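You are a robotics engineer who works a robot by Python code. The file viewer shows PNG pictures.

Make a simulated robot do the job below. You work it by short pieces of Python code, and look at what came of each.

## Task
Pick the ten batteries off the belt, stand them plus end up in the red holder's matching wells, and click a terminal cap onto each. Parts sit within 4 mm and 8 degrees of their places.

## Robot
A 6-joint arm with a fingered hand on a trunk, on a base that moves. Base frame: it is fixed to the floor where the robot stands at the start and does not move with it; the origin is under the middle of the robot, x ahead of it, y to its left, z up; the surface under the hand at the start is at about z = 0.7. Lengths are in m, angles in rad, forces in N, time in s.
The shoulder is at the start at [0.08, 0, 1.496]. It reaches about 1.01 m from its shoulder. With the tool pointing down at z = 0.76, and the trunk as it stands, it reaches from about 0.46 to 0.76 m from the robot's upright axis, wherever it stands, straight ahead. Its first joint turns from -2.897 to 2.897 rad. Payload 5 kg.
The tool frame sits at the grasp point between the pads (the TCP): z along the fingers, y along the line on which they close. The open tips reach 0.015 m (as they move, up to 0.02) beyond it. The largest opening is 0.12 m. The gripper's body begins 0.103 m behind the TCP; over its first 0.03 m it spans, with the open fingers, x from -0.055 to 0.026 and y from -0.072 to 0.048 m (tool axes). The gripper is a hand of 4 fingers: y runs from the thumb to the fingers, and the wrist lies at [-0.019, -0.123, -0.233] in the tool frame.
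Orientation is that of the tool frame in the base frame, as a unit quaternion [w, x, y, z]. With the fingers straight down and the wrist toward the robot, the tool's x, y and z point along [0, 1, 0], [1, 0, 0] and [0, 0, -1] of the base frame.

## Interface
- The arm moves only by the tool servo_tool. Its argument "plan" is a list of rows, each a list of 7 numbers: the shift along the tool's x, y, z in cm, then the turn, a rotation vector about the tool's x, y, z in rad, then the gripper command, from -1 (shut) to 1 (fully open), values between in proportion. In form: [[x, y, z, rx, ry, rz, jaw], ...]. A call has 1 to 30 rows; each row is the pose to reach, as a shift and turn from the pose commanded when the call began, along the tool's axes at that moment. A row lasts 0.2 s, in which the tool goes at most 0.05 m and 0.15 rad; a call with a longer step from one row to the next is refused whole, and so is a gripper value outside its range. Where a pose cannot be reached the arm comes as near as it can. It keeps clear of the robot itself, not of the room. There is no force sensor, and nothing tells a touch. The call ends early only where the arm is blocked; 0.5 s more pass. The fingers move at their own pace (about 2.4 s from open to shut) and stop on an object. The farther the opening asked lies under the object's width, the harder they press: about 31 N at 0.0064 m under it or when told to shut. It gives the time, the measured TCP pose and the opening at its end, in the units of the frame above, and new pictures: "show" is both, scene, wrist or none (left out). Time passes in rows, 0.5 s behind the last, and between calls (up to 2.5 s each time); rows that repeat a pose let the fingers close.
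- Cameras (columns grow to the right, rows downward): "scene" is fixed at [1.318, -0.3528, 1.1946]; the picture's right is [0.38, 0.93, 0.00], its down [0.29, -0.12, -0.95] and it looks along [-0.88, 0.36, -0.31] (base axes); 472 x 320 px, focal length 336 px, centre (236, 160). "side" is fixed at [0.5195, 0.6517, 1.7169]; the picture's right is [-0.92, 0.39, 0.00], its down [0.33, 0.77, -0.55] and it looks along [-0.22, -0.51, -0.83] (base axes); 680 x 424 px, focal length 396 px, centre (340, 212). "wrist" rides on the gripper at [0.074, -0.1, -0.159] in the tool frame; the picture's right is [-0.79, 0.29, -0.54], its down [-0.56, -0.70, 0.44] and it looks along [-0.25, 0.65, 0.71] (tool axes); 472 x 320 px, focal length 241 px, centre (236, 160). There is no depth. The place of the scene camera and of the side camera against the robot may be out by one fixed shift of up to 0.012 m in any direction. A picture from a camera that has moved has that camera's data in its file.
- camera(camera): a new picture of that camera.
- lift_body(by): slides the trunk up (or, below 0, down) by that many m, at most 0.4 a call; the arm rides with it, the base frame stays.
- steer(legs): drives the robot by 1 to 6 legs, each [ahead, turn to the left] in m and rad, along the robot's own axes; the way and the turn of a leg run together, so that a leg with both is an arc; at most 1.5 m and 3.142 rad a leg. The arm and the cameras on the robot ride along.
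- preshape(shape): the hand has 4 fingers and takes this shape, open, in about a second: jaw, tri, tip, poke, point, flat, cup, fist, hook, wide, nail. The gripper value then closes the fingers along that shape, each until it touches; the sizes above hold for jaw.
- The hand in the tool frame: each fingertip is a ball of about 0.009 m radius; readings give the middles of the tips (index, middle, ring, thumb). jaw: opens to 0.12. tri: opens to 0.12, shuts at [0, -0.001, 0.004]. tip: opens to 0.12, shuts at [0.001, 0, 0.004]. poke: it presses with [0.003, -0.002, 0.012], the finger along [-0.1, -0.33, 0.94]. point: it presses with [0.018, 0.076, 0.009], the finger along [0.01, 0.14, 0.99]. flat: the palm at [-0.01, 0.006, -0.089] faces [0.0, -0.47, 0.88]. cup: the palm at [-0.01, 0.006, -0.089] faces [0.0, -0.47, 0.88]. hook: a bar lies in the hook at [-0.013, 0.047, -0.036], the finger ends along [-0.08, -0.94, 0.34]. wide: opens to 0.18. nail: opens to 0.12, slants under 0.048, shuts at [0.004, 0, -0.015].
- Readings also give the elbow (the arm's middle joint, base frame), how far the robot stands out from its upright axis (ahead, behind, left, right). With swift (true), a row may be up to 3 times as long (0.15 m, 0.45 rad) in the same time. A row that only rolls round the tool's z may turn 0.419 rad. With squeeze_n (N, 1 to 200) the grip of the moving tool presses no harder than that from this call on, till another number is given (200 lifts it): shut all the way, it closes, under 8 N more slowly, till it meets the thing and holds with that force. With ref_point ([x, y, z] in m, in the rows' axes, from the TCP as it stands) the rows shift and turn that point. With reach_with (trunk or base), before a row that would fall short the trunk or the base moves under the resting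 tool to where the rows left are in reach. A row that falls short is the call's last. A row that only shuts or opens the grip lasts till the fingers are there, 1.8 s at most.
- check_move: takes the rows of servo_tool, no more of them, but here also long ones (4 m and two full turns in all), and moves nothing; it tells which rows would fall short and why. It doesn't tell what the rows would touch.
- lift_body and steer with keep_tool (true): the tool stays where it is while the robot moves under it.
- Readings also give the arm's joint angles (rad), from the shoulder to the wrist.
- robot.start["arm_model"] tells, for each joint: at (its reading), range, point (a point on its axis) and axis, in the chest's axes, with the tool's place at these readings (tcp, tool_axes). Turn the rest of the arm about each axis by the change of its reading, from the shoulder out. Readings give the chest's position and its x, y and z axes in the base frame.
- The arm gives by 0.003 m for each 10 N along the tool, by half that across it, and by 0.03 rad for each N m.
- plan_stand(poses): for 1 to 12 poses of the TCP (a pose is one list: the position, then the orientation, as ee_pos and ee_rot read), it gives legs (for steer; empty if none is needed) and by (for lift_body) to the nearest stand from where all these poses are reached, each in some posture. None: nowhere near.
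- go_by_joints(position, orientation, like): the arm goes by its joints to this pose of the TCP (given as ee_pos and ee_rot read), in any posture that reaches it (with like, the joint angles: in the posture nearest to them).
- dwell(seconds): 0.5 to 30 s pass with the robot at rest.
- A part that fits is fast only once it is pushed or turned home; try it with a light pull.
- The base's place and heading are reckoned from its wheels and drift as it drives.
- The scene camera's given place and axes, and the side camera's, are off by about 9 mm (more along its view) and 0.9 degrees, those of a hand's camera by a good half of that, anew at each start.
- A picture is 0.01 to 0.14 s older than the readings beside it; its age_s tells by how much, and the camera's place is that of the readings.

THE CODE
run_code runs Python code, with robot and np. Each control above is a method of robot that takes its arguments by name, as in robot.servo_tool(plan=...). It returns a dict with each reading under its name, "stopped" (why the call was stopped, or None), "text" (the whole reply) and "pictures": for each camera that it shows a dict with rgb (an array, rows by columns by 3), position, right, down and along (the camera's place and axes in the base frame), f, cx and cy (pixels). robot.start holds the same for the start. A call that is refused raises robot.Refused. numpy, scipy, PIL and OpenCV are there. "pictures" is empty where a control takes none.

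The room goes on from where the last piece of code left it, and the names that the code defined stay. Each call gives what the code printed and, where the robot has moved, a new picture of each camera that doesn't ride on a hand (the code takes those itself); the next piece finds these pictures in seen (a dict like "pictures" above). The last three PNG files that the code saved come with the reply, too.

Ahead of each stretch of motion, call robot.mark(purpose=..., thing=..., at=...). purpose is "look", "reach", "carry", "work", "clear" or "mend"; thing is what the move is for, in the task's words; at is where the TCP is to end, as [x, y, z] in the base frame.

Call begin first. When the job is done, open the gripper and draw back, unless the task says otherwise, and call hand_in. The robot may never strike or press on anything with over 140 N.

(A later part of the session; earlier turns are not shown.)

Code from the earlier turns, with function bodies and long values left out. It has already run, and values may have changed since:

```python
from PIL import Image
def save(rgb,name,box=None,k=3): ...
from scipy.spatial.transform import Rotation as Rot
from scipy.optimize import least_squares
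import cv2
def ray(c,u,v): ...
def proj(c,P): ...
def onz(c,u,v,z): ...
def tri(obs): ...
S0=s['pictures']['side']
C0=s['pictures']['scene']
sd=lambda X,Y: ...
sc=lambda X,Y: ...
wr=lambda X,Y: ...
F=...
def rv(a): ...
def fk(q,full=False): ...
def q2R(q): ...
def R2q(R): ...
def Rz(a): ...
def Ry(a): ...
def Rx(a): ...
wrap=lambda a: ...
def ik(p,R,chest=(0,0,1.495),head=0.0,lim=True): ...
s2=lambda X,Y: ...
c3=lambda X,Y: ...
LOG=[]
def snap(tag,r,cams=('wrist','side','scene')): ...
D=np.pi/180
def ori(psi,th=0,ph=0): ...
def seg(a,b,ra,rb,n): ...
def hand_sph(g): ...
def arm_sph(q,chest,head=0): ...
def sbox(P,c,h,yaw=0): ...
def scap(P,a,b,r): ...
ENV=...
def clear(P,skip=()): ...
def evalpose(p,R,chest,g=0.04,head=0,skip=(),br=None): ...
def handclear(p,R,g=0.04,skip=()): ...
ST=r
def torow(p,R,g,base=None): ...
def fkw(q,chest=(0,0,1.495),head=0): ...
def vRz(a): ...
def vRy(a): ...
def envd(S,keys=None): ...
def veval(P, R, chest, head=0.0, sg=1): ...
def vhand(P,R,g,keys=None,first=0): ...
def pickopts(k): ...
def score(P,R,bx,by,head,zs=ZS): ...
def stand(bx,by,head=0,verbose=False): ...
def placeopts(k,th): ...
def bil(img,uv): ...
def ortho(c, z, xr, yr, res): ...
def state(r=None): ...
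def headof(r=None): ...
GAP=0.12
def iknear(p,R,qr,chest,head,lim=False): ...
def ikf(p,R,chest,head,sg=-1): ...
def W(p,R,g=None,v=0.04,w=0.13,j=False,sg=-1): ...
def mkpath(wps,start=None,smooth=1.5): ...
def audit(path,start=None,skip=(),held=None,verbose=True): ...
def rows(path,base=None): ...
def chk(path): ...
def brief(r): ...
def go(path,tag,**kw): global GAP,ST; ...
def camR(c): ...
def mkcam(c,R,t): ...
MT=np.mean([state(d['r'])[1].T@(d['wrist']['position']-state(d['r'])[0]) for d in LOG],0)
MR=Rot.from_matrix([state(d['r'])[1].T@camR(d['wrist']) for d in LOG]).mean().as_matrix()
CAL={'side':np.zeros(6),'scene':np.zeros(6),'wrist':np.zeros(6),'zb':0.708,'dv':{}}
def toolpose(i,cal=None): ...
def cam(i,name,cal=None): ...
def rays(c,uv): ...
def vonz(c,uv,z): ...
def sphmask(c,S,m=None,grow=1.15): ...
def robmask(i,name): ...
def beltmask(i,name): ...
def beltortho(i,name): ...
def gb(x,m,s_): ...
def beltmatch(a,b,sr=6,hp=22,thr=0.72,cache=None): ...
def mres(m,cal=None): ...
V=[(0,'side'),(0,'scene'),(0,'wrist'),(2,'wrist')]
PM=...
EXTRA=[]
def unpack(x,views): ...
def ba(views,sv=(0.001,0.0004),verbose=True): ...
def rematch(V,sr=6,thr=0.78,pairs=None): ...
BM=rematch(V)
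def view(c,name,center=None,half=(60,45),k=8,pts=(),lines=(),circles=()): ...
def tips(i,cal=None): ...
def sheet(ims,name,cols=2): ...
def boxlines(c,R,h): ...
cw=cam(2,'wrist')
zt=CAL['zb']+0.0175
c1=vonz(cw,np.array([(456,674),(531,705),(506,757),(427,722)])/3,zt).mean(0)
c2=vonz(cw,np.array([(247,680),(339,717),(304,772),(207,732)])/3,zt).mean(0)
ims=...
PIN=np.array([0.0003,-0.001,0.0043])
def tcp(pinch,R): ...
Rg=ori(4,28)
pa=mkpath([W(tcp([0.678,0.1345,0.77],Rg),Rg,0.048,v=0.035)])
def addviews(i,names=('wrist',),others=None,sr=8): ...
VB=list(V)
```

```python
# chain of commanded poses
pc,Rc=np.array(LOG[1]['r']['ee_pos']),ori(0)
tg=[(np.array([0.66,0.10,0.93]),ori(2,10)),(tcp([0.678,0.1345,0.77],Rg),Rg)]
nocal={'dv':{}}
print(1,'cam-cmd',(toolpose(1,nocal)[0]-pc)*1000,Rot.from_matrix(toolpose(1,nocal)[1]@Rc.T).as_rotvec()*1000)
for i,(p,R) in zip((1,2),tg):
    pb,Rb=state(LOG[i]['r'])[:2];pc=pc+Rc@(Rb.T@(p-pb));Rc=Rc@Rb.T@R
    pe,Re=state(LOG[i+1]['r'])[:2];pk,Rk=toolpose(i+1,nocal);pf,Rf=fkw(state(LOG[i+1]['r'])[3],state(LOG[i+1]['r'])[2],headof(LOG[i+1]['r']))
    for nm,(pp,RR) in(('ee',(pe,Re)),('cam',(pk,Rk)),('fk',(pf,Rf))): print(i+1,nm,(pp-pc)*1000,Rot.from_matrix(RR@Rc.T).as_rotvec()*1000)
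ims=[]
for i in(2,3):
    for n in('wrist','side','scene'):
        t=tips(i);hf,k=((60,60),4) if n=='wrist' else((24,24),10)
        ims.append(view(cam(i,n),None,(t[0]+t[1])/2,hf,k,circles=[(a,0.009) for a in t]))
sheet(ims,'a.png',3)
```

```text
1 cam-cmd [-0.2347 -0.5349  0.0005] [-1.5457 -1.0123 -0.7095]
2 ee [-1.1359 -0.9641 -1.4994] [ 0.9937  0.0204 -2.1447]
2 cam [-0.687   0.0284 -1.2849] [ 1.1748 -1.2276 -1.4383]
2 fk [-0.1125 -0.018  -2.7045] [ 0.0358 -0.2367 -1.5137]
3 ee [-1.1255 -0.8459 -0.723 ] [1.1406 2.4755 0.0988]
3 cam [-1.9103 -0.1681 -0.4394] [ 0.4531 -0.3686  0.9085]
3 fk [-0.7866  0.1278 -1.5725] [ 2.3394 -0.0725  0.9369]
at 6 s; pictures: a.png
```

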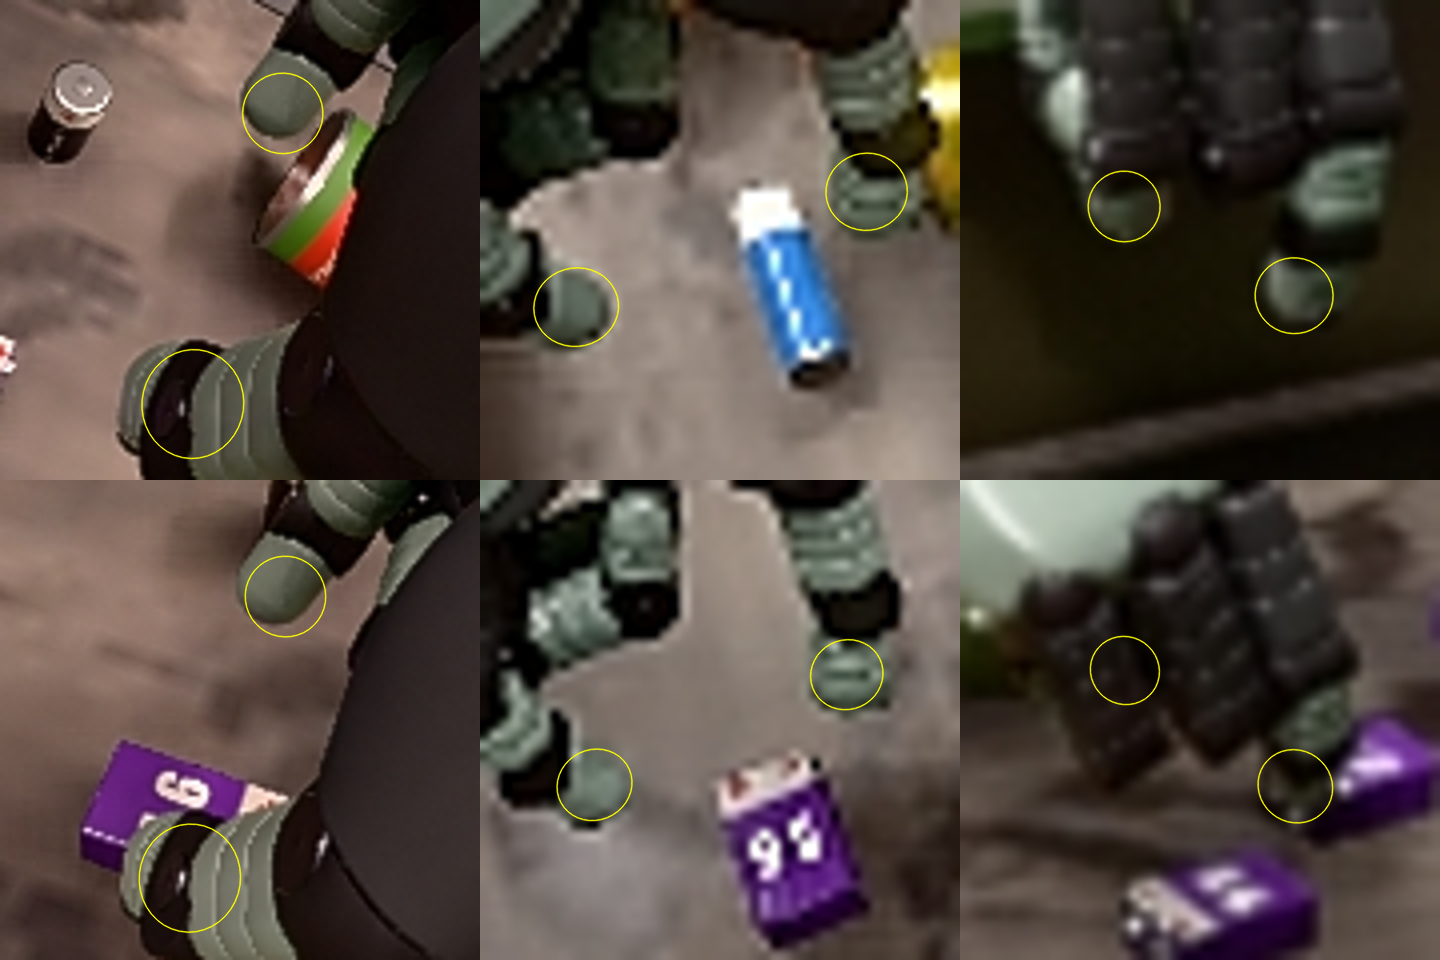

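```python
CMD=[pc.copy(),Rc.copy()]
LOG[1]['cmd']=LOG[0]['cmd']=(np.array(LOG[1]['r']['ee_pos']),ori(0));LOG[3]['cmd']=(pc.copy(),Rc.copy())
FKO=np.array([0,0,0.0012])
def remount():
    global MT,MR
    MT=np.mean([state(d['r'])[1].T@(d['wrist']['position']-state(d['r'])[0]) for d in LOG[1:]]+[np.array([0.074,-0.1,-0.159])]*2,0)
    MR=Rot.from_matrix([state(d['r'])[1].T@camR(d['wrist']) for d in LOG[1:]]).mean().as_matrix()
    for d in LOG: d.pop('pose',None)
remount()
def rawpose(i):
    d=LOG[i]
    if 'pose' not in d:
        c=d['wrist'];R1=camR(c)@MR.T;p1=c['position']-R1@MT;p2,R2,ch,q=state(d['r']);p3,R3=fkw(q,ch,headof(d['r']))
        d['pose']=(0.35*p1+0.45*p2+0.2*(p3+FKO),Rot.from_matrix([R1,R2,R3]).mean(weights=[0.4,0.3,0.3]).as_matrix())
    return d['pose']
def toolpose(i,cal=None):
    cal=cal or CAL;p,R=rawpose(i)
    if i in cal['dv']: e=cal['dv'][i];p=p+e[3:];R=rv(e[:3])@R
    return p,R
so=ba([0,2,3],sv=(0.0008,0.0004))
def lineP(a,b,n,m=0.12):
    t=np.linspace(m,1-m,n)[:,None];a=np.array(a);b=np.array(b);return a+(b-a)*t,np.tile((b-a)/np.linalg.norm(b-a),(n,1))
def boxedges(c,R,h,o,n=8,sil=False):
    P=[];T=[];K=[];h=np.array(h);ol=R.T@(o-c)
    for ax in range(3):
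        u,v=[a for a in range(3) if a!=ax]
        for s1 in(-1,1):
            for s2 in(-1,1):
                v1=s1*ol[u]>h[u];v2=s2*ol[v]>h[v];a=np.zeros(3);a[u]=s1;a[v]=s2;a[ax]=-1;b=a.copy();b[ax]=1
                p,t=lineP(c+R@(a*h),c+R@(b*h),n);P.append(p);T.append(t);K.append(np.full(n,(v1!=v2) if sil else(v1 or v2)))
    return np.concatenate(P),np.concatenate(T),np.concatenate(K)
def circP(c,a,b,r,n=24):
    t=np.linspace(0,2*np.pi,n,endpoint=False)[:,None];nr=np.cos(t)*a+np.sin(t)*b;return c+r*nr,-np.sin(t)*a+np.cos(t)*b,nr
def perp(ax):
    a=np.cross(ax,[0.31,0.52,0.79]);a/=np.linalg.norm(a);return a,np.cross(ax,a)
def cyledges(c0,ax,r,L,o,bands=(),n=10,ends=(1,1)):
    # c0: centre of the bottom face
    ax=ax/np.linalg.norm(ax);v=o-c0;v=v-ax*(v@ax);dv=np.linalg.norm(v);v/=dv;w=np.cross(ax,v);k=r/dv;P=[];T=[];K=[]
    for sg in(-1,1):
        e=r*(k*v+sg*np.sqrt(1-k*k)*w);p,t=lineP(c0+e,c0+e+ax*L,n,0.08);P.append(p);T.append(t);K.append(np.ones(n,bool))
    for z,typ in[(0,-1),(L,1)]+[(b,0) for b in bands]:
        cc=c0+ax*z;p,t,nr=circP(cc,v,w,r,20);front=nr@v>0.3;face=typ*((o-cc)@ax)>0
        k_=front|(face&(nr@v<-0.3))
        if typ and not ends[(typ+1)//2]: k_=k_&False
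        P.append(p);T.append(t);K.append(k_)
    return np.concatenate(P),np.concatenate(T),np.concatenate(K)
def findedge(c,P,T,rad,mask=None,minc=18,feat=None):
    u=proj(c,P);t=proj(c,P+T*1e-4)-u;t/=np.linalg.norm(t,axis=1)[:,None]+1e-12;nn=np.c_[-t[:,1],t[:,0]]
    if 'f32' not in c: c['f32']=c['rgb'].astype(np.float32)
    img=c['f32'] if feat is None else feat(c['f32']);ss=np.arange(-rad-1.5,rad+1.51,0.25);h,w=img.shape[:2]
    pr=0
    for dt in(-0.7,0,0.7):
        uv=(u[:,None]+ss[None,:,None]*nn[:,None]+dt*t[:,None]-0.5).astype(np.float32)
        pr=pr+cv2.remap(img,uv[...,0],uv[...,1],cv2.INTER_LINEAR,borderMode=cv2.BORDER_REPLICATE).reshape(len(u),len(ss),-1)/3
    k=4;g=np.linalg.norm(pr[:,2*k:]-pr[:,:-2*k],axis=2);sg=ss[k:-k];gw=g*np.exp(-0.5*(sg/(rad*1.1))**2);i=gw.argmax(1);off=np.zeros(len(u));con=g[np.arange(len(u)),i]
    for j in range(len(u)):
        m=i[j]+k;a,b=max(m-6,0),min(m+6,len(ss)-1);d=pr[j,b]-pr[j,a];f=(pr[j,a:b+1]-pr[j,a])@d/(d@d+1e-9)
        x=np.where((f[:-1]<0.5)&(f[1:]>=0.5))[0]
        if not len(x): con[j]=0;continue
        x=x[np.abs(x+a-m).argmin()];off[j]=ss[a+x]+0.25*(0.5-f[x])/(f[x+1]-f[x])
    ok=(con>minc)&(u[:,0]>2)&(u[:,0]<w-2)&(u[:,1]>2)&(u[:,1]<h-2)&((P-c['position'])@c['along']>0.02)
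    if mask is not None: ok&=mask[np.clip(u[:,1].astype(int),0,h-1),np.clip(u[:,0].astype(int),0,w-1)]==0
    return u+nn*off[:,None],nn,ok
def efit(model,x0,sig,views,rads=(4,2.5,1.5,1.5),xp=None,minc=18,verbose=True,feat=None,s0=0.35):
    # views: (cam,mask,key); model(x,cam,key)->P,T,keep
    x=np.array(x0,float);xp=x.copy() if xp is None else np.array(xp,float);sig=np.array(sig,float)
    for rad in rads:
        obs=[]
        for c,mk,key in views:
            P,T,K=model(x,c,key);e,nn,ok=findedge(c,P,T,rad,mk,minc,feat);ok&=K;obs.append((e[ok],nn[ok],ok))
        sc_=max(s0,rad*0.2)
        def raw(x): return [((proj(c,model(x,c,key)[0][ok])-e)*nn).sum(1) for (c,mk,key),(e,nn,ok) in zip(views,obs)]
        def f(x):
            r_=np.concatenate(raw(x))/sc_;return np.r_[np.sign(r_)*np.sqrt(np.log1p(r_**2)),(x-xp)/sig]
        so=least_squares(f,x,x_scale=np.minimum(sig,np.maximum(sig*0.3,1e-5)),max_nfev=25);x=so.x
    sd_=np.sqrt(np.diag(np.linalg.inv(so.jac.T@so.jac)))
    if verbose: print('fit',x,'\n +-',sd_,'\n n,med',[(len(r_),round(float(np.median(np.abs(r_))),2) if len(r_) else 0) for r_ in raw(x)])
    efit.obs=obs;efit.sd=sd_
    return x
def showfit(model,x,views,name,center,size=0.04,px=460,cols=3):
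    ims=[]
    for c,mk,key in views:
        P,T,K=model(x,c,key);cc=center(key) if callable(center) else center
        hf=max(8,int(size*c['f']/max(((cc-c['position'])@c['along']),0.05)));k=max(1,px//(2*hf));im=view(c,None,cc,(hf,hf),k);u0=proj(c,cc);o=np.array([int(u0[0]-hf),int(u0[1]-hf)])
        h,w=c['rgb'].shape[:2]
        for u in proj(c,P[K]):
            hid=mk is not None and mk[int(np.clip(u[1],0,h-1)),int(np.clip(u[0],0,w-1))]>0
            cv2.circle(im,tuple(int(a) for a in np.round(((u-o)*k-0.5)*16)),24,(255,255,0) if hid else(0,255,0),-1,cv2.LINE_AA,4)
        ims.append(im)
    if name: sheet(ims,name,cols)
    return ims
def vw(i,n='wrist',mask=True): return (cam(i,n),robmask(i,n) if mask else None,i)
def Rlie(yaw): # x = width, y = thickness (up), z = toward plus
    b=np.array([np.cos(yaw),np.sin(yaw),0]);y=np.array([0,0,1.]);return np.c_[np.cross(y,b),y,b]
def m9(x,c,key):
    return boxedges(np.array([x[0],x[1],CAL['zb']+x[4]/2]),Rlie(x[2]),[x[3]/2,x[4]/2,x[5]/2],c['position'])
vs=[vw(2),vw(3),vw(0,'side')]
x=efit(m9,[0.634,0.224,-86*D,0.0265,0.0175,0.044],[0.005,0.005,0.1,0.002,0.002,0.003],vs,rads=(6,4,2.5,1.5,1.5))
ims=showfit(m9,x,vs,None,np.r_[x[:2],0.712]);xN2=x
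vs=[vw(2),vw(3),vw(0)]
x=efit(m9,[0.677,0.148,-86*D,*x[3:]],[0.005,0.005,0.1,1e-4,1e-4,1e-4],vs,rads=(6,4,2.5,1.5,1.5));xN1=x
sheet(ims+showfit(m9,x,vs,None,np.r_[x[:2],0.712]),'a.png',3);print(xN1[2]/D,xN2[2]/D)
```

```text
side [-0.0015 -0.0006  0.0147 -0.0014  0.0049  0.    ] +- [0.0005 0.0008 0.0016 0.0036 0.0013 0.0016]
scene [-0.0135 -0.0053  0.0023 -0.0035  0.0015  0.0029] +- [0.0003 0.0004 0.0017 0.004  0.0031 0.0014]
wrist [ 0.0022  0.0056 -0.0037 -0.0013  0.0016  0.0066] +- [0.0008 0.0006 0.0016 0.0022 0.0034 0.0013]
zb [0.7028] +- [0.002]
0 [ 0.0008  0.0001 -0.0002  0.      0.     -0.0001]
2 [-0.0007  0.0002 -0.0003 -0.0001 -0.0002  0.    ]
3 [ 0.     -0.0005  0.0003  0.0001  0.0002  0.    ]
cost 136.65293296459723 n 1931
fit [ 0.6329  0.2216 -1.4963  0.025   0.017   0.0442] 
 +- [0.0001 0.0001 0.0037 0.0001 0.0003 0.0001] 
 n,med [(72, 0.53), (68, 0.16), (72, 0.22)]
fit [ 0.6777  0.1447 -1.5068  0.025   0.017   0.0442] 
 +- [0.0001 0.0001 0.0066 0.0001 0.0001 0.0001] 
 n,med [(56, 0.19), (24, 0.14), (72, 0.41)]
-86.33342764469303 -85.73397340182375
at 6 s; pictures: a.png
```

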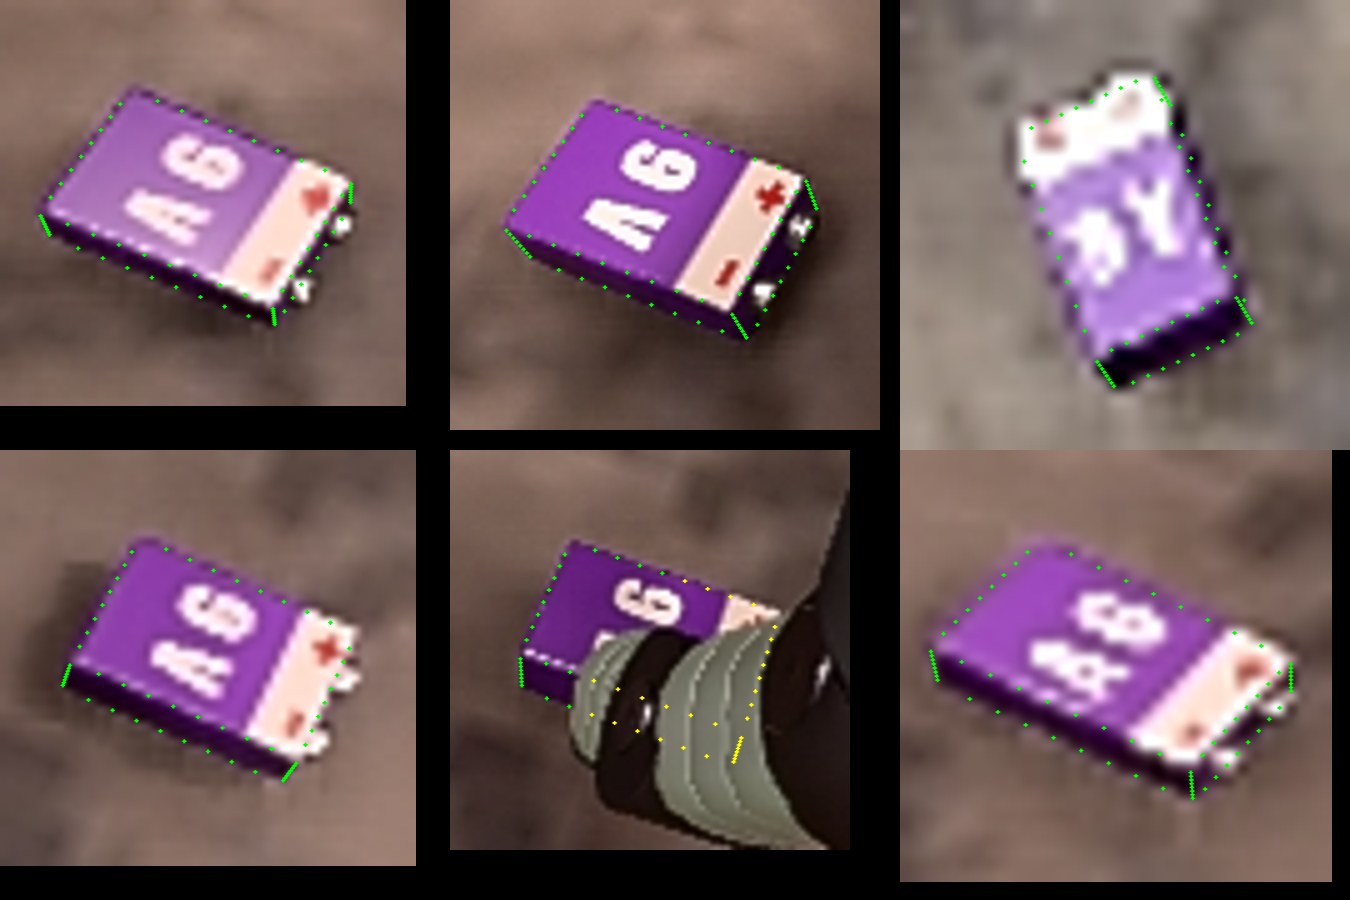

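```python
WN={'n1':(1,-2),'n2':(-1,-2),'c1':(1,-1),'n3':(-1,-1),'c3':(1,0),'c2':(-1,0),'a2':(1,1),'a1':(-1,1),'a4':(1,2),'a3':(-1,2)}
EX,EY,EZ=np.eye(3)
def wellpos(h,k): i,j=WN[k];return np.array([h[0],h[1],h[2]])+Rz(h[3])@np.array([i*h[7]/2,j*h[8],0])
def mhold(h,c,key):
    # h: x,y,ztop,yaw,halfx,halfy,thick,pitchx,pitchy,rA,rC,nx,ny
    R=Rz(h[3]);P,T,K=boxedges(np.array([h[0],h[1],h[2]-h[6]/2]),R,[h[4],h[5],h[6]/2],c['position'],n=16);P=[P];T=[T];K=[K]
    for k in WN:
        w=wellpos(h,k)
        if k[0]=='n':
            cs=[w+R@np.array([a*h[11]/2,b*h[12]/2,0]) for a,b in((1,1),(1,-1),(-1,-1),(-1,1))]
            for a in range(4): p,t=lineP(cs[a],cs[a-1],4,0.2);P.append(p);T.append(t);K.append(np.full(4,k not in FILLED))
        else: p,t,_=circP(w,EX,EY,h[9] if k[0]=='a' else h[10],16);P.append(p);T.append(t);K.append(np.full(16,k not in FILLED))
    P,T,K=np.concatenate(P),np.concatenate(T),np.concatenate(K)
    if c['position'][0]>1.2: K[192:]=False
    return P,T,K
FILLED=set()
cs_=[tri([(cam(i,n),u,v) for i,n,u,v in o])[0] for o in PM[:4]];print(np.array(cs_));hc=np.mean(cs_,0)
vs=[vw(0,'side',False),vw(0,'scene',False)]
HS=[0.005,0.005,0.005,0.05,0.004,0.004,0.006,0.003,0.003,0.002,0.002,0.002,0.002]
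H=efit(mhold,[*hc,0.055,0.058,0.133,0.03,0.053,0.051,0.0098,0.014,0.019,0.028],HS,vs)
ims=showfit(mhold,H,vs,None,H[:3],size=0.16,px=900)
ims.append(view(cam(0,'side'),None,H[:3],(60,64),7))
sheet(ims,'a.png',2)
```

```text
[[0.3457 0.167  0.9337]
 [0.2294 0.1603 0.9331]
 [0.2134 0.4287 0.9335]
 [0.3316 0.4357 0.935 ]]
fit [0.2798 0.2977 0.9323 0.0634 0.0598 0.1347 0.0304 0.0537 0.0518 0.0095 0.0136 0.0188 0.0279] 
 +- [0.0001 0.0001 0.0002 0.0009 0.0001 0.0001 0.0003 0.0002 0.0001 0.0001 0.0001 0.0004 0.0004] 
 n,med [(304, 0.08), (132, 0.23)]
at 6 s; pictures: a.png
```

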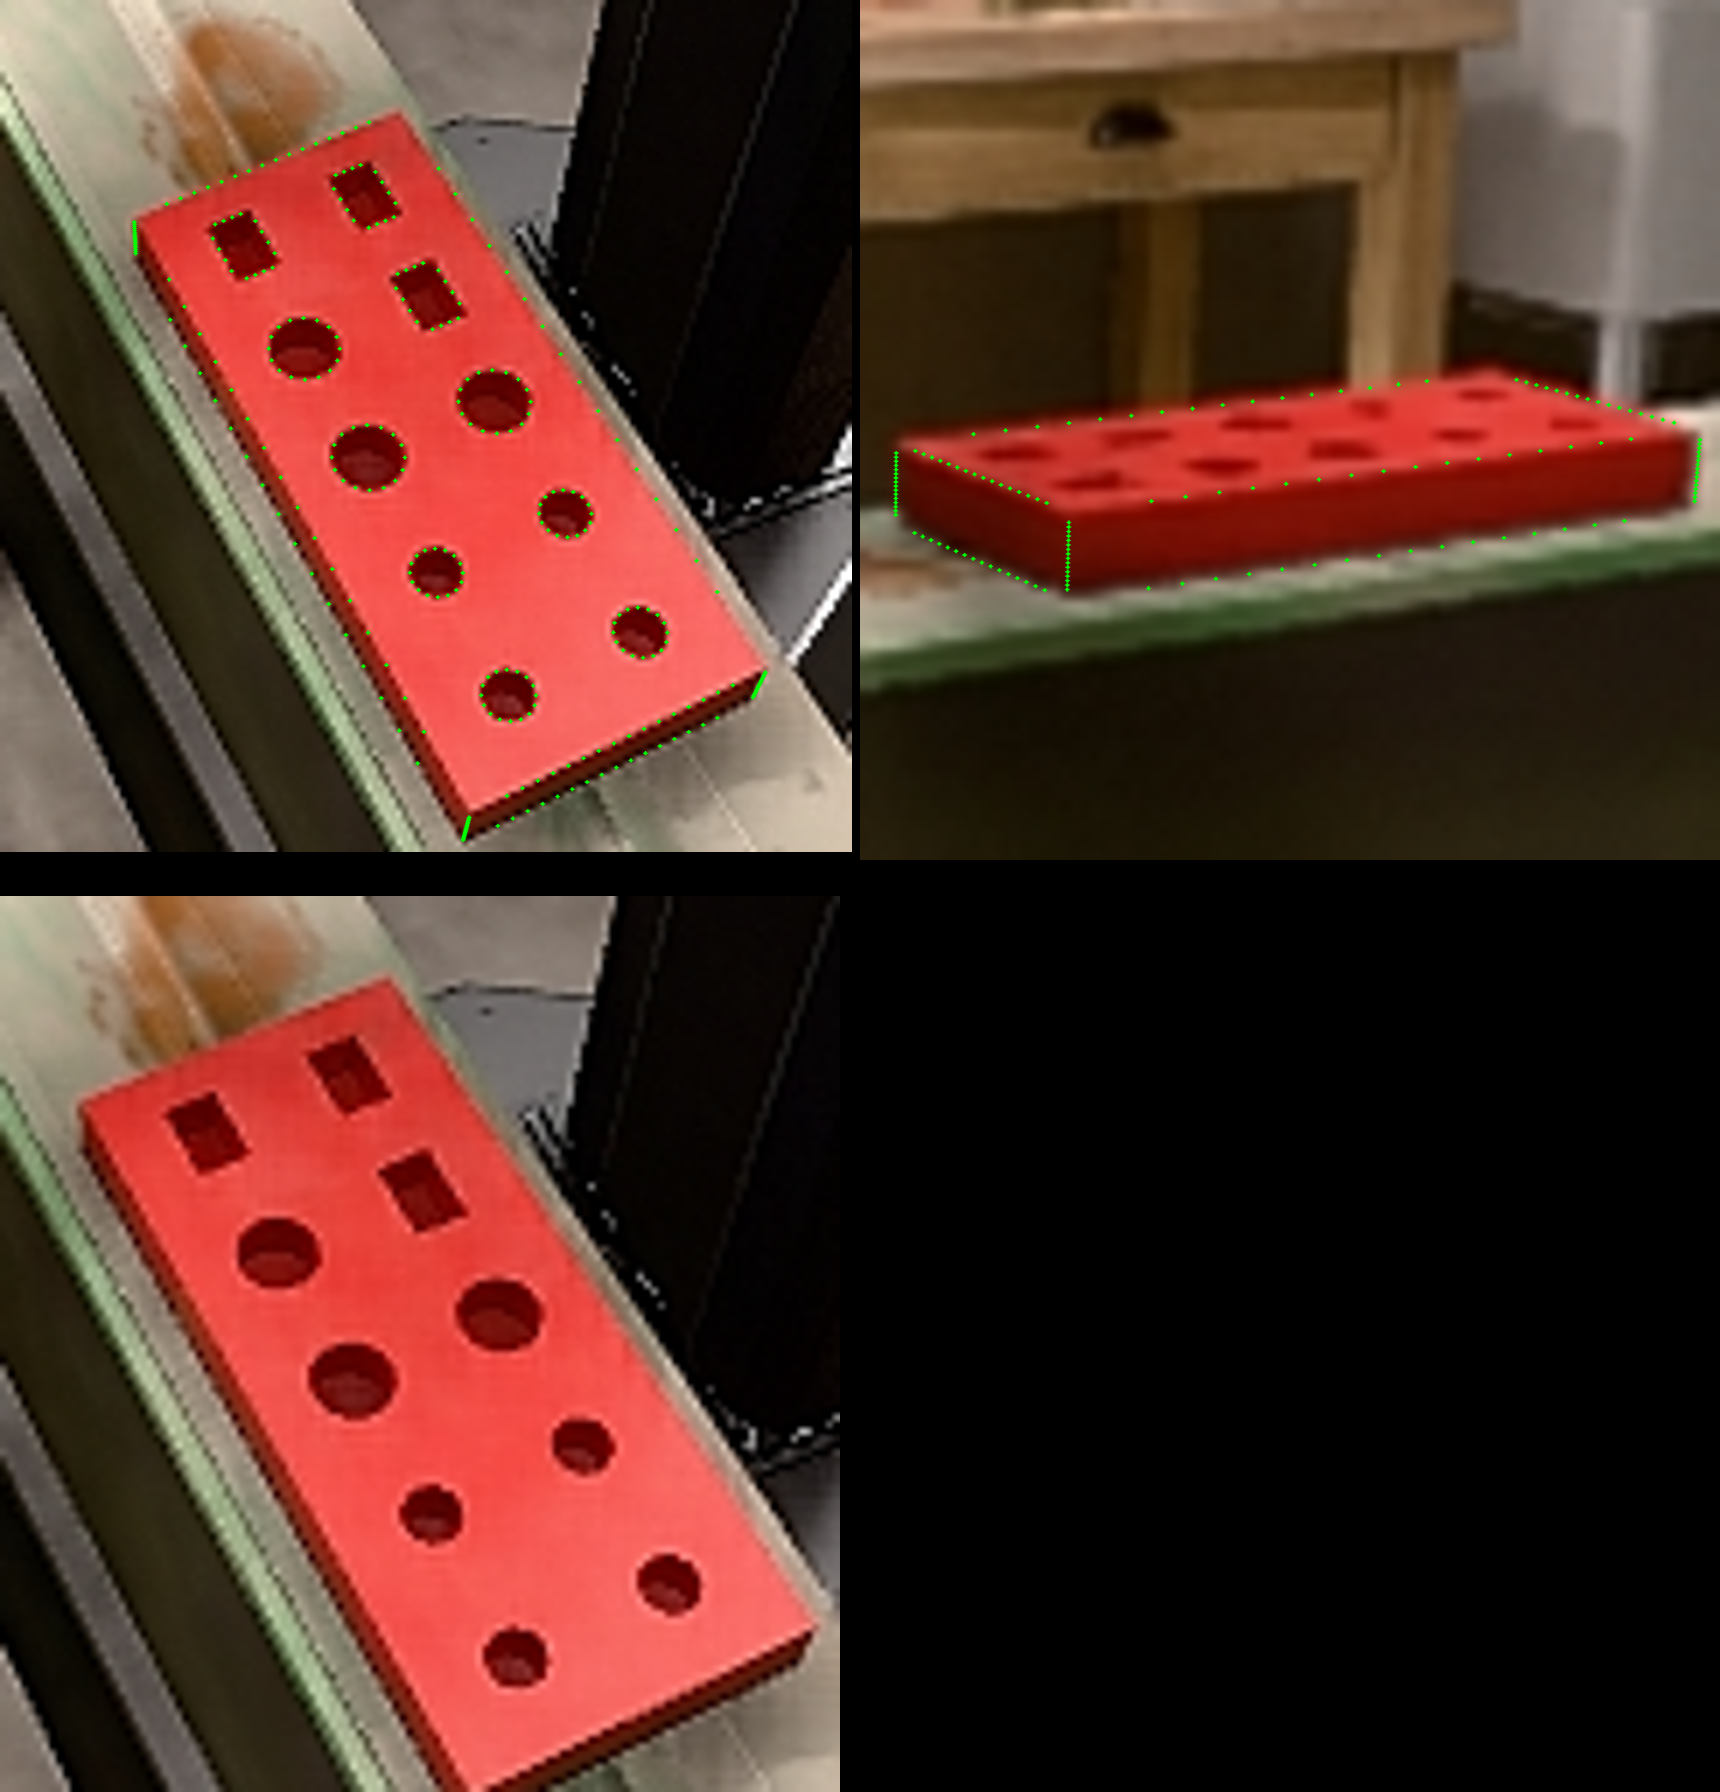

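```python
def cur():
    p,R=toolpose(len(LOG)-1);_,_,ch,q=state();return p,R,ch,q
_mk=mkpath;_au=audit
def mkpath(wps,start=None,smooth=1.5): return _mk(wps,start or cur(),smooth)
def audit(path,start=None,**k): return _au(path,start or cur(),**k)
def rows(path,base=None):
    b=base or cur()[:2];return [torow(p,R,float(np.clip(g/0.06-1,-1,1)),b) for p,R,g in path]
def go(path,tag,**kw):
    global ST,GAP
    assert len(path)<=30,len(path)
    r=robot.servo_tool(plan=rows(path),**kw);ST=r;GAP=path[-1][2];d=snap(tag,r);d['tgt']=path[-1];print('#',len(LOG)-1,end=' ');brief(r)
    p,R=rawpose(len(LOG)-1);print('  err mm',((p-path[-1][0])*1000).round(1),'deg',(Rot.from_matrix(R@path[-1][1].T).as_rotvec()/D).round(2))
    if r['stopped'] or 'short' in r['text']: print(r['text'])
    return d
def grip(path,g,n=1): return path+[(path[-1][0],path[-1][1],g)]*n
ZB=CAL['zb'];YAW=0.0634
ENV.update({'ledge':('b',[0.296,0,0.6],[0.088,2,0.303],YAW),'skirt':('b',[0.40,0,0.6],[0.033,2,0.155],YAW),'holder':('b',[H[0],H[1],H[2]-0.015],[0.06,0.135,0.015],YAW),'tray':('b',[0.307,-0.128,0.905],[0.06,0.118,0.014],YAW)})
Rg=ori(3.7,28,-1.5)
print(Rg@np.array([0,0.044,0.0017]))
pin=np.array([xN1[0],xN1[1],ZB+0.011])+Rlie(xN1[2])[:,2]*0.012
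pa=mkpath([W(tcp(pin+[0,0,0.012],Rg),Rg,v=0.022),W(tcp(pin,Rg),Rg,v=0.009)],smooth=1)
audit(pa);pa=grip(grip(pa,GAP),0)
if chk(pa):
    d=go(pa,'N1grip',squeeze_n=20)
    i=len(LOG)-1;t=tips(i)
    sheet([view(cam(i,n),None,pin,hf,k,circles=[(a,0.009) for a in t]) for n,hf,k in(('wrist',(50,50),6),('side',(25,25),12),('scene',(25,25),12))],'a.png',3)
```

```text
[ 0.0439  0.0036 -0.0003]
row 3 out of reach
row 4 out of reach
rows 5 q end [ 0.01  0.5   0.45  1.11 -0.49 -0.81] lim margin [2.85 1.53 0.41 1.76 1.37 2.2 ] min|q6| 0.49 max dq [0.   0.07 0.2  0.2  0.08 0.23]
  close: {}
  check: would fall short: row 4, 5, 6, 7 (row 4: the arm is stretched; short by 0.004 m and 0.0 rad; the last pose is in reach with the trunk moved by -0.1 m; with reach_with the robot looks for a place from which the rows are in reach)
at 6 s; pictures: scene, side
```

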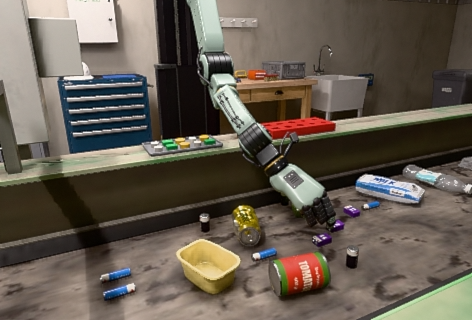

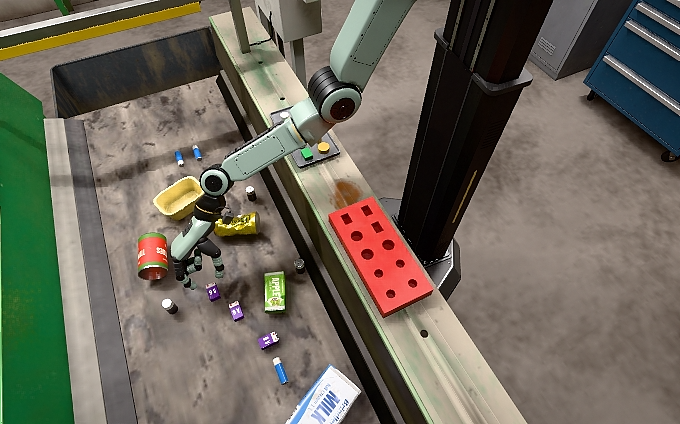

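```python
def t3(k):
    o=[(cam(0,'side' if c is S0 else 'scene' if c is C0 else 'wrist'),u,v) for c,u,v in F[k]];return tri(o)
for k in F: print(k,*t3(k))
def mA(x,c,key): # x,y centre, yaw, r, L, band
    ax=np.array([np.cos(x[2]),np.sin(x[2]),0]);return cyledges(np.array([x[0],x[1],CAL['zb']+x[3]])-ax*x[4]/2,ax,x[3],x[4],c['position'],bands=(x[5],))
def mC(x,c,key): return cyledges(np.array([x[0],x[1],CAL['zb']]),EZ,x[2],x[3],c['position'],bands=(x[4],))
XB={'N1':xN1,'N2':xN2};ims=[]
for k,yaw,vs in(('A3',-86,[vw(0),vw(2),vw(3),vw(0,'side'),vw(0,'scene')]),('A1',94,None),('A2',-86,None),('A4',-86,None)):
    vs=vs or[vw(0,'side'),vw(0,'scene')];p=t3(k)[0]
    XB[k]=efit(mA,[p[0],p[1],yaw*D,0.009,0.065,0.05] if k=='A3' else[p[0],p[1],yaw*D,*XB['A3'][3:]],[0.005,0.005,0.1]+([0.001,0.003,0.004] if k=='A3' else[1e-5]*3),vs,rads=(3,2,1.5,1.5))
    ims+=showfit(mA,XB[k],vs,None,np.r_[XB[k][:2],0.711],size=0.045,px=300)
for k,vs in(('C3',[vw(0),vw(2),vw(0,'side'),vw(0,'scene')]),('C1',None),('C2',None)):
    vs=vs or[vw(0,'side'),vw(0,'scene')];p=t3(k)[0]
    XB[k]=efit(mC,[p[0],p[1],0.013,0.048,0.035] if k=='C3' else[p[0],p[1],*XB['C3'][2:]],[0.005,0.005]+([0.001,0.003,0.004] if k=='C3' else[1e-5]*3),vs,rads=(3,2,1.5,1.5))
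    ims+=showfit(mC,XB[k],vs,None,np.r_[XB[k][:2],0.727],size=0.045,px=300)
p=t3('N3')[0];vs=[vw(0,'side'),vw(0,'scene'),vw(3)]
XB['N3']=efit(m9,[p[0],p[1],184*D,*xN2[3:]],[0.005,0.005,0.1,1e-5,1e-5,1e-5],vs,rads=(3,2,1.5,1.5));ims+=showfit(m9,XB['N3'],vs,None,np.r_[XB['N3'][:2],0.711],size=0.045,px=300)
sheet(ims,'a.png',5)
```

```text
h1 [0.3457 0.167  0.9337] [0.0023, 0.0023]
h2 [0.2294 0.1603 0.9331] [0.0008, 0.0008]
h3 [0.2134 0.4287 0.9335] [0.0009, 0.0009]
h4 [0.3316 0.4357 0.935 ] [0.0027, 0.0027]
t1 [ 0.3723 -0.2393  0.9115] [0.0011, 0.0011]
t2 [ 0.254  -0.2461  0.9114] [0.0021, 0.0021]
t3 [ 0.2443 -0.0139  0.9141] [0.0038, 0.0038]
t4 [ 0.3583 -0.0135  0.9121] [0.0003, 0.0003]
C1 [ 0.4963 -0.122   0.7505] [0.0008, 0.0008]
C2 [0.4388 0.1693 0.7506] [0.0008, 0.0008]
C3 [0.7867 0.1497 0.7507] [0.0012, 0.001, 0.0014]
A1 [ 0.6807 -0.3674  0.7144] [0.0009, 0.0009]
A2 [ 0.6202 -0.3716  0.7122] [0.0002, 0.0002]
A3 [ 0.6792 -0.0256  0.7131] [0.0005, 0.0004, 0.0003]
A4 [0.5713 0.407  0.7145] [0.0003, 0.0003]
N1 [0.6773 0.1453 0.7193] [0.0004, 0.0006, 0.0009]
N2 [0.632  0.2212 0.7198] [0.0001, 0.0001]
N3 [0.577  0.3271 0.7181] [0.0005, 0.0005]
capw1 [ 0.3377 -0.2101  0.9197] [0.0001, 0.0001]
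capg3 [ 0.3264 -0.0461  0.9196] [0.0008, 0.0008]
capy3 [ 0.2769 -0.0496  0.9199] [0.0005, 0.0005]
fit [ 0.6792 -0.0264 -1.4984  0.0088  0.0611  0.0458] 
 +- [0.0001 0.0001 0.0044 0.0001 0.0002 0.0002] 
 n,med [(47, 0.18), (50, 0.34), (26, 0.21), (56, 0.16), (56, 0.45)]
fit [ 0.6804 -0.3664  1.6323  0.0088  0.0611  0.0458] 
 +- [0.0002 0.0002 0.0107 0.     0.     0.    ] 
 n,med [(56, 0.17), (47, 0.25)]
fit [ 0.6207 -0.3697 -1.5396  0.0088  0.0611  0.0458] 
 +- [0.0002 0.0002 0.0123 0.     0.     0.    ] 
 n,med [(56, 0.25), (47, 0.23)]
fit [ 0.5716  0.4064 -1.5267  0.0088  0.0611  0.0458] 
 +- [0.0002 0.0002 0.0107 0.     0.     0.    ] 
 n,med [(56, 0.21), (56, 0.34)]
fit [0.7872 0.15   0.0119 0.0479 0.0343] 
 +- [0.0001 0.0001 0.0001 0.0003 0.0003] 
 n,med [(56, 0.24), (56, 0.23), (56, 0.22), (54, 0.45)]
fit [ 0.4969 -0.1219  0.0119  0.0479  0.0343] 
 +- [0.0002 0.0002 0.     0.     0.    ] 
 n,med [(56, 0.14), (56, 0.31)]
fit [0.4388 0.17   0.0119 0.0479 0.0343] 
 +- [0.0002 0.0002 0.     0.     0.    ] 
 n,med [(56, 0.2), (53, 0.46)]
fit [0.578  0.3267 3.2306 0.025  0.017  0.0442] 
 +- [0.0001 0.0002 0.0094 0.     0.     0.    ] 
 n,med [(72, 0.23), (72, 0.22), (14, 0.09)]
at 6 s; pictures: a.png
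```

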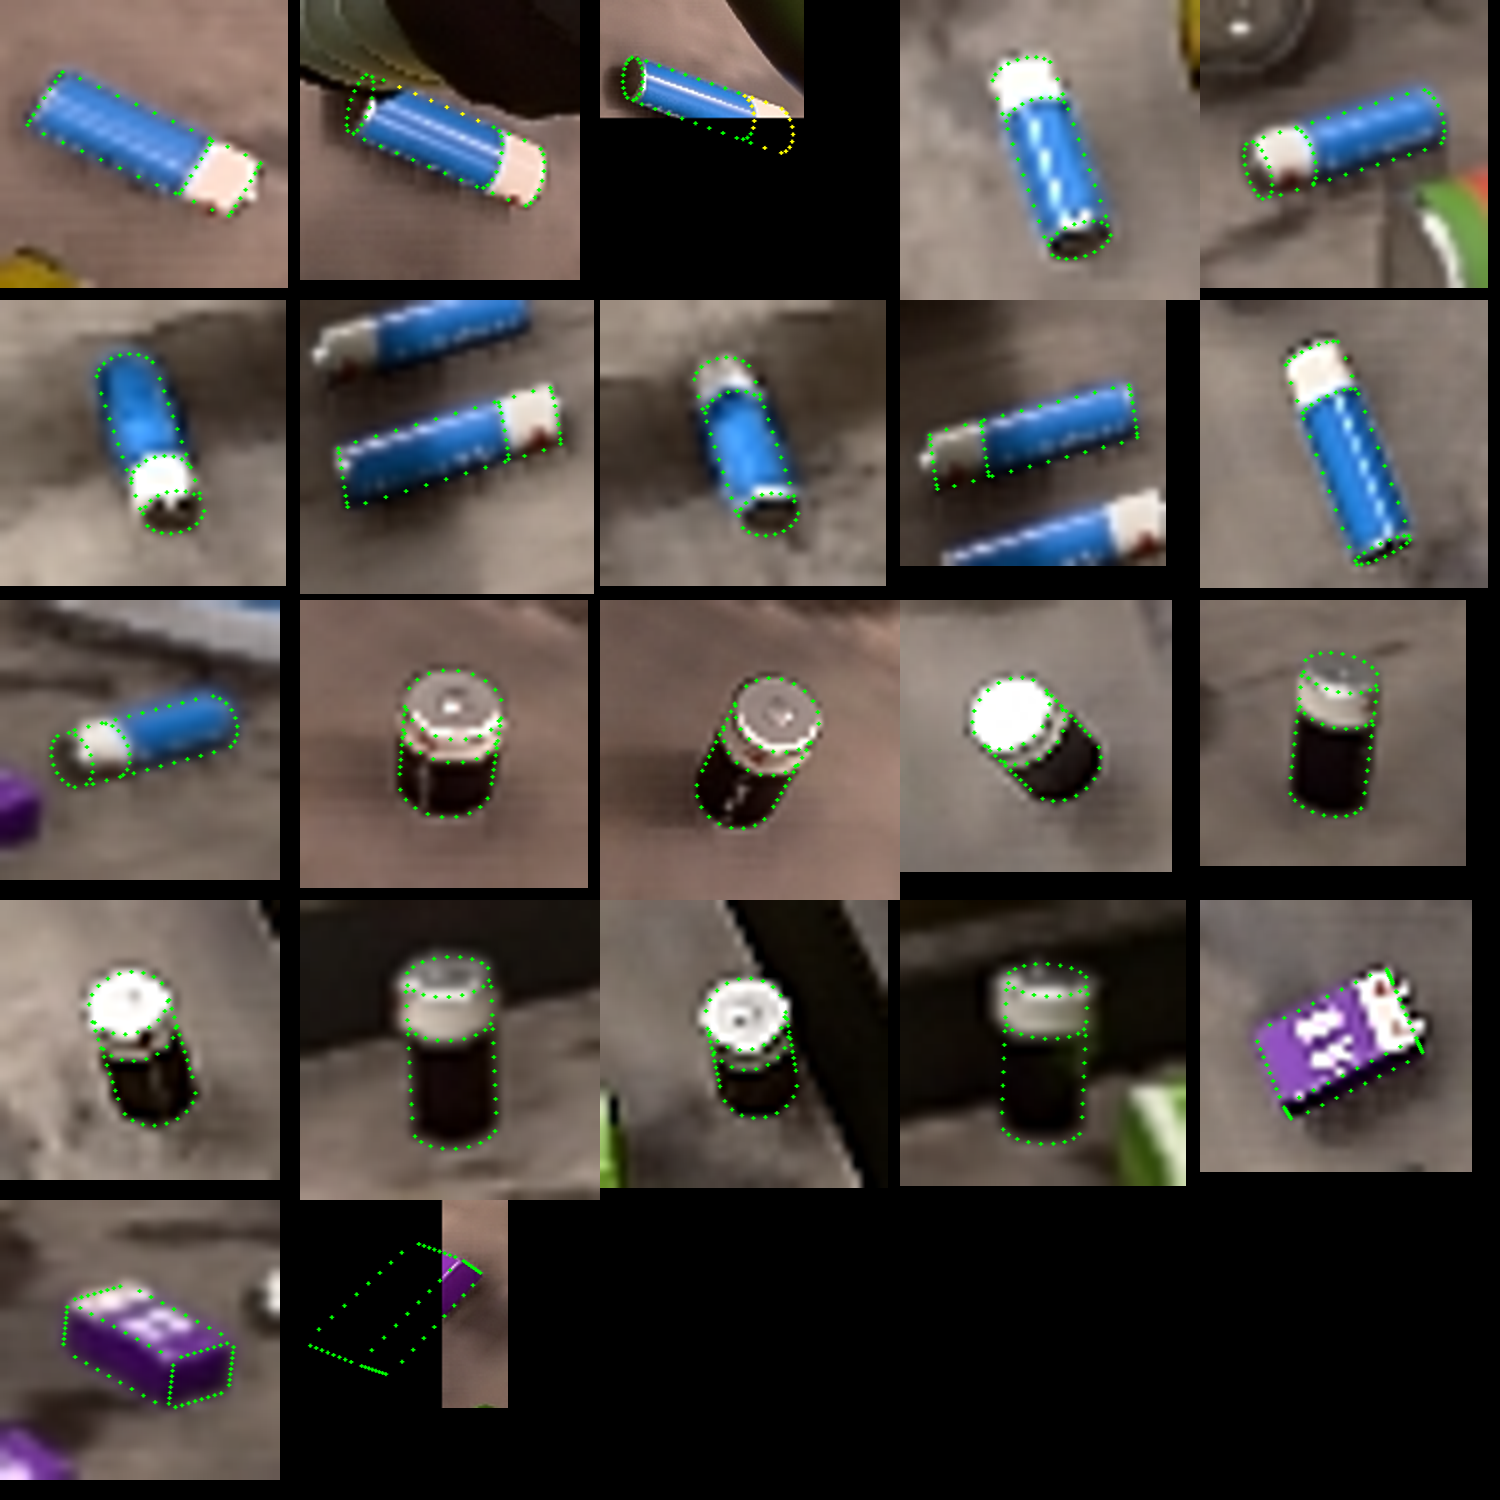

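```python
sd=lambda X,Y:(cam(0,'side'),120+X/4,80+Y/4)
s2=lambda X,Y:(cam(0,'side'),X/2,Y/2)
c3=lambda X,Y:(cam(0,'scene'),X/3,Y/3)
bx=lambda P:round(float(P[0]+YAW*P[1]),4)
print('ledge belt edge',[bx(onz(*s2(*a),0.902)) for a in[(420,40),(590,350),(865,846)]],[bx(onz(*c3(*a),0.902)) for a in[(0,545),(700,440),(1416,343)]])
print('ledge rob edge',[bx(onz(*s2(*a),0.902)) for a in[(752,392),(1055,846)]],[bx(onz(*c3(*a),0.902)) for a in[(200,463),(1416,312)]])
print('skirt foot',[bx(onz(*s2(*a),ZB)) for a in[(433,165),(612,545),(760,846)]],[bx(onz(*c3(*a),ZB)) for a in[(0,803),(700,650),(1300,500)]])
print('tub',[onz(*sd(*a),0.755) for a in [(135,485),(190,545),(338,440),(295,388)]],tri([sd(135,485),(cam(0,'scene'),80+522/4,100+718/4)]))
print('can',[onz(*sd(*a),0.735) for a in [(372,583),(560,572)]],'tom',[onz(*sd(*a),0.74) for a in [(130,640),(132,770)]])
print('apple',[onz(*sd(*a),0.735) for a in [(580,770),(658,765),(662,920),(580,923)]],'milk',[onz(*sd(*a),0.75) for a in [(840,1140),(965,1245),(700,1330)]])
def envlines():
    L=[];Cc=[]
    for k,e in ENV.items():
        if e[0]=='b':
            h=np.array(e[2],float);h[1]=min(h[1],0.6);L+=boxlines(e[1],Rz(e[3]),h) if k not in('far',) else []
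        else: Cc+=[(np.array(e[1]),e[3]),(np.array(e[2]),e[3])]
    return L,Cc
L,Cc=envlines();ims=[]
for n in('side','scene'):
    i=3;p,R,ch,q=state(LOG[i]['r']);hs=hand_sph(0.05);S=np.r_[arm_sph(q,ch),np.c_[hs[:,:3]@R.T+p,hs[:,3]][-9:]]
    ims.append(view(cam(i,n),None,(300,212) if n=='side' else(250,160),(190,200) if n=='side' else(190,160),4,lines=L,circles=Cc+[(a[:3],a[3]) for a in S]))
Image.fromarray(ims[0]).save('a.png');Image.fromarray(ims[1]).save('b.png')
```

```text
ledge belt edge [0.3803, 0.3776, 0.373] [0.3818, 0.37, 0.3976]
ledge rob edge [0.2183, 0.2169] [0.2135, 0.2254]
skirt foot [0.4334, 0.4387, 0.4347] [0.4293, 0.4488, 0.4275]
tub [array([ 0.7731, -0.184 ,  0.755 ]), array([ 0.7436, -0.1142,  0.755 ]), array([ 0.6249, -0.1682,  0.755 ]), array([ 0.6455, -0.2311,  0.755 ])] (array([ 0.7719, -0.1898,  0.7531]), [0.0039, 0.0039])
can [array([ 0.6308, -0.0462,  0.735 ]), array([ 0.5015, -0.0033,  0.735 ])] tom [array([ 0.7989, -0.0607,  0.74  ]), array([0.8114, 0.0427, 0.74  ])]
apple [array([0.5326, 0.1548, 0.735 ]), array([0.4827, 0.1713, 0.735 ]), array([0.5136, 0.2758, 0.735 ]), array([0.5627, 0.2577, 0.735 ])] milk [array([0.4586, 0.4474, 0.75  ]), array([0.4142, 0.5267, 0.75  ]), array([0.5661, 0.5109, 0.75  ])]
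at 6 s; pictures: a.png, b.png
```

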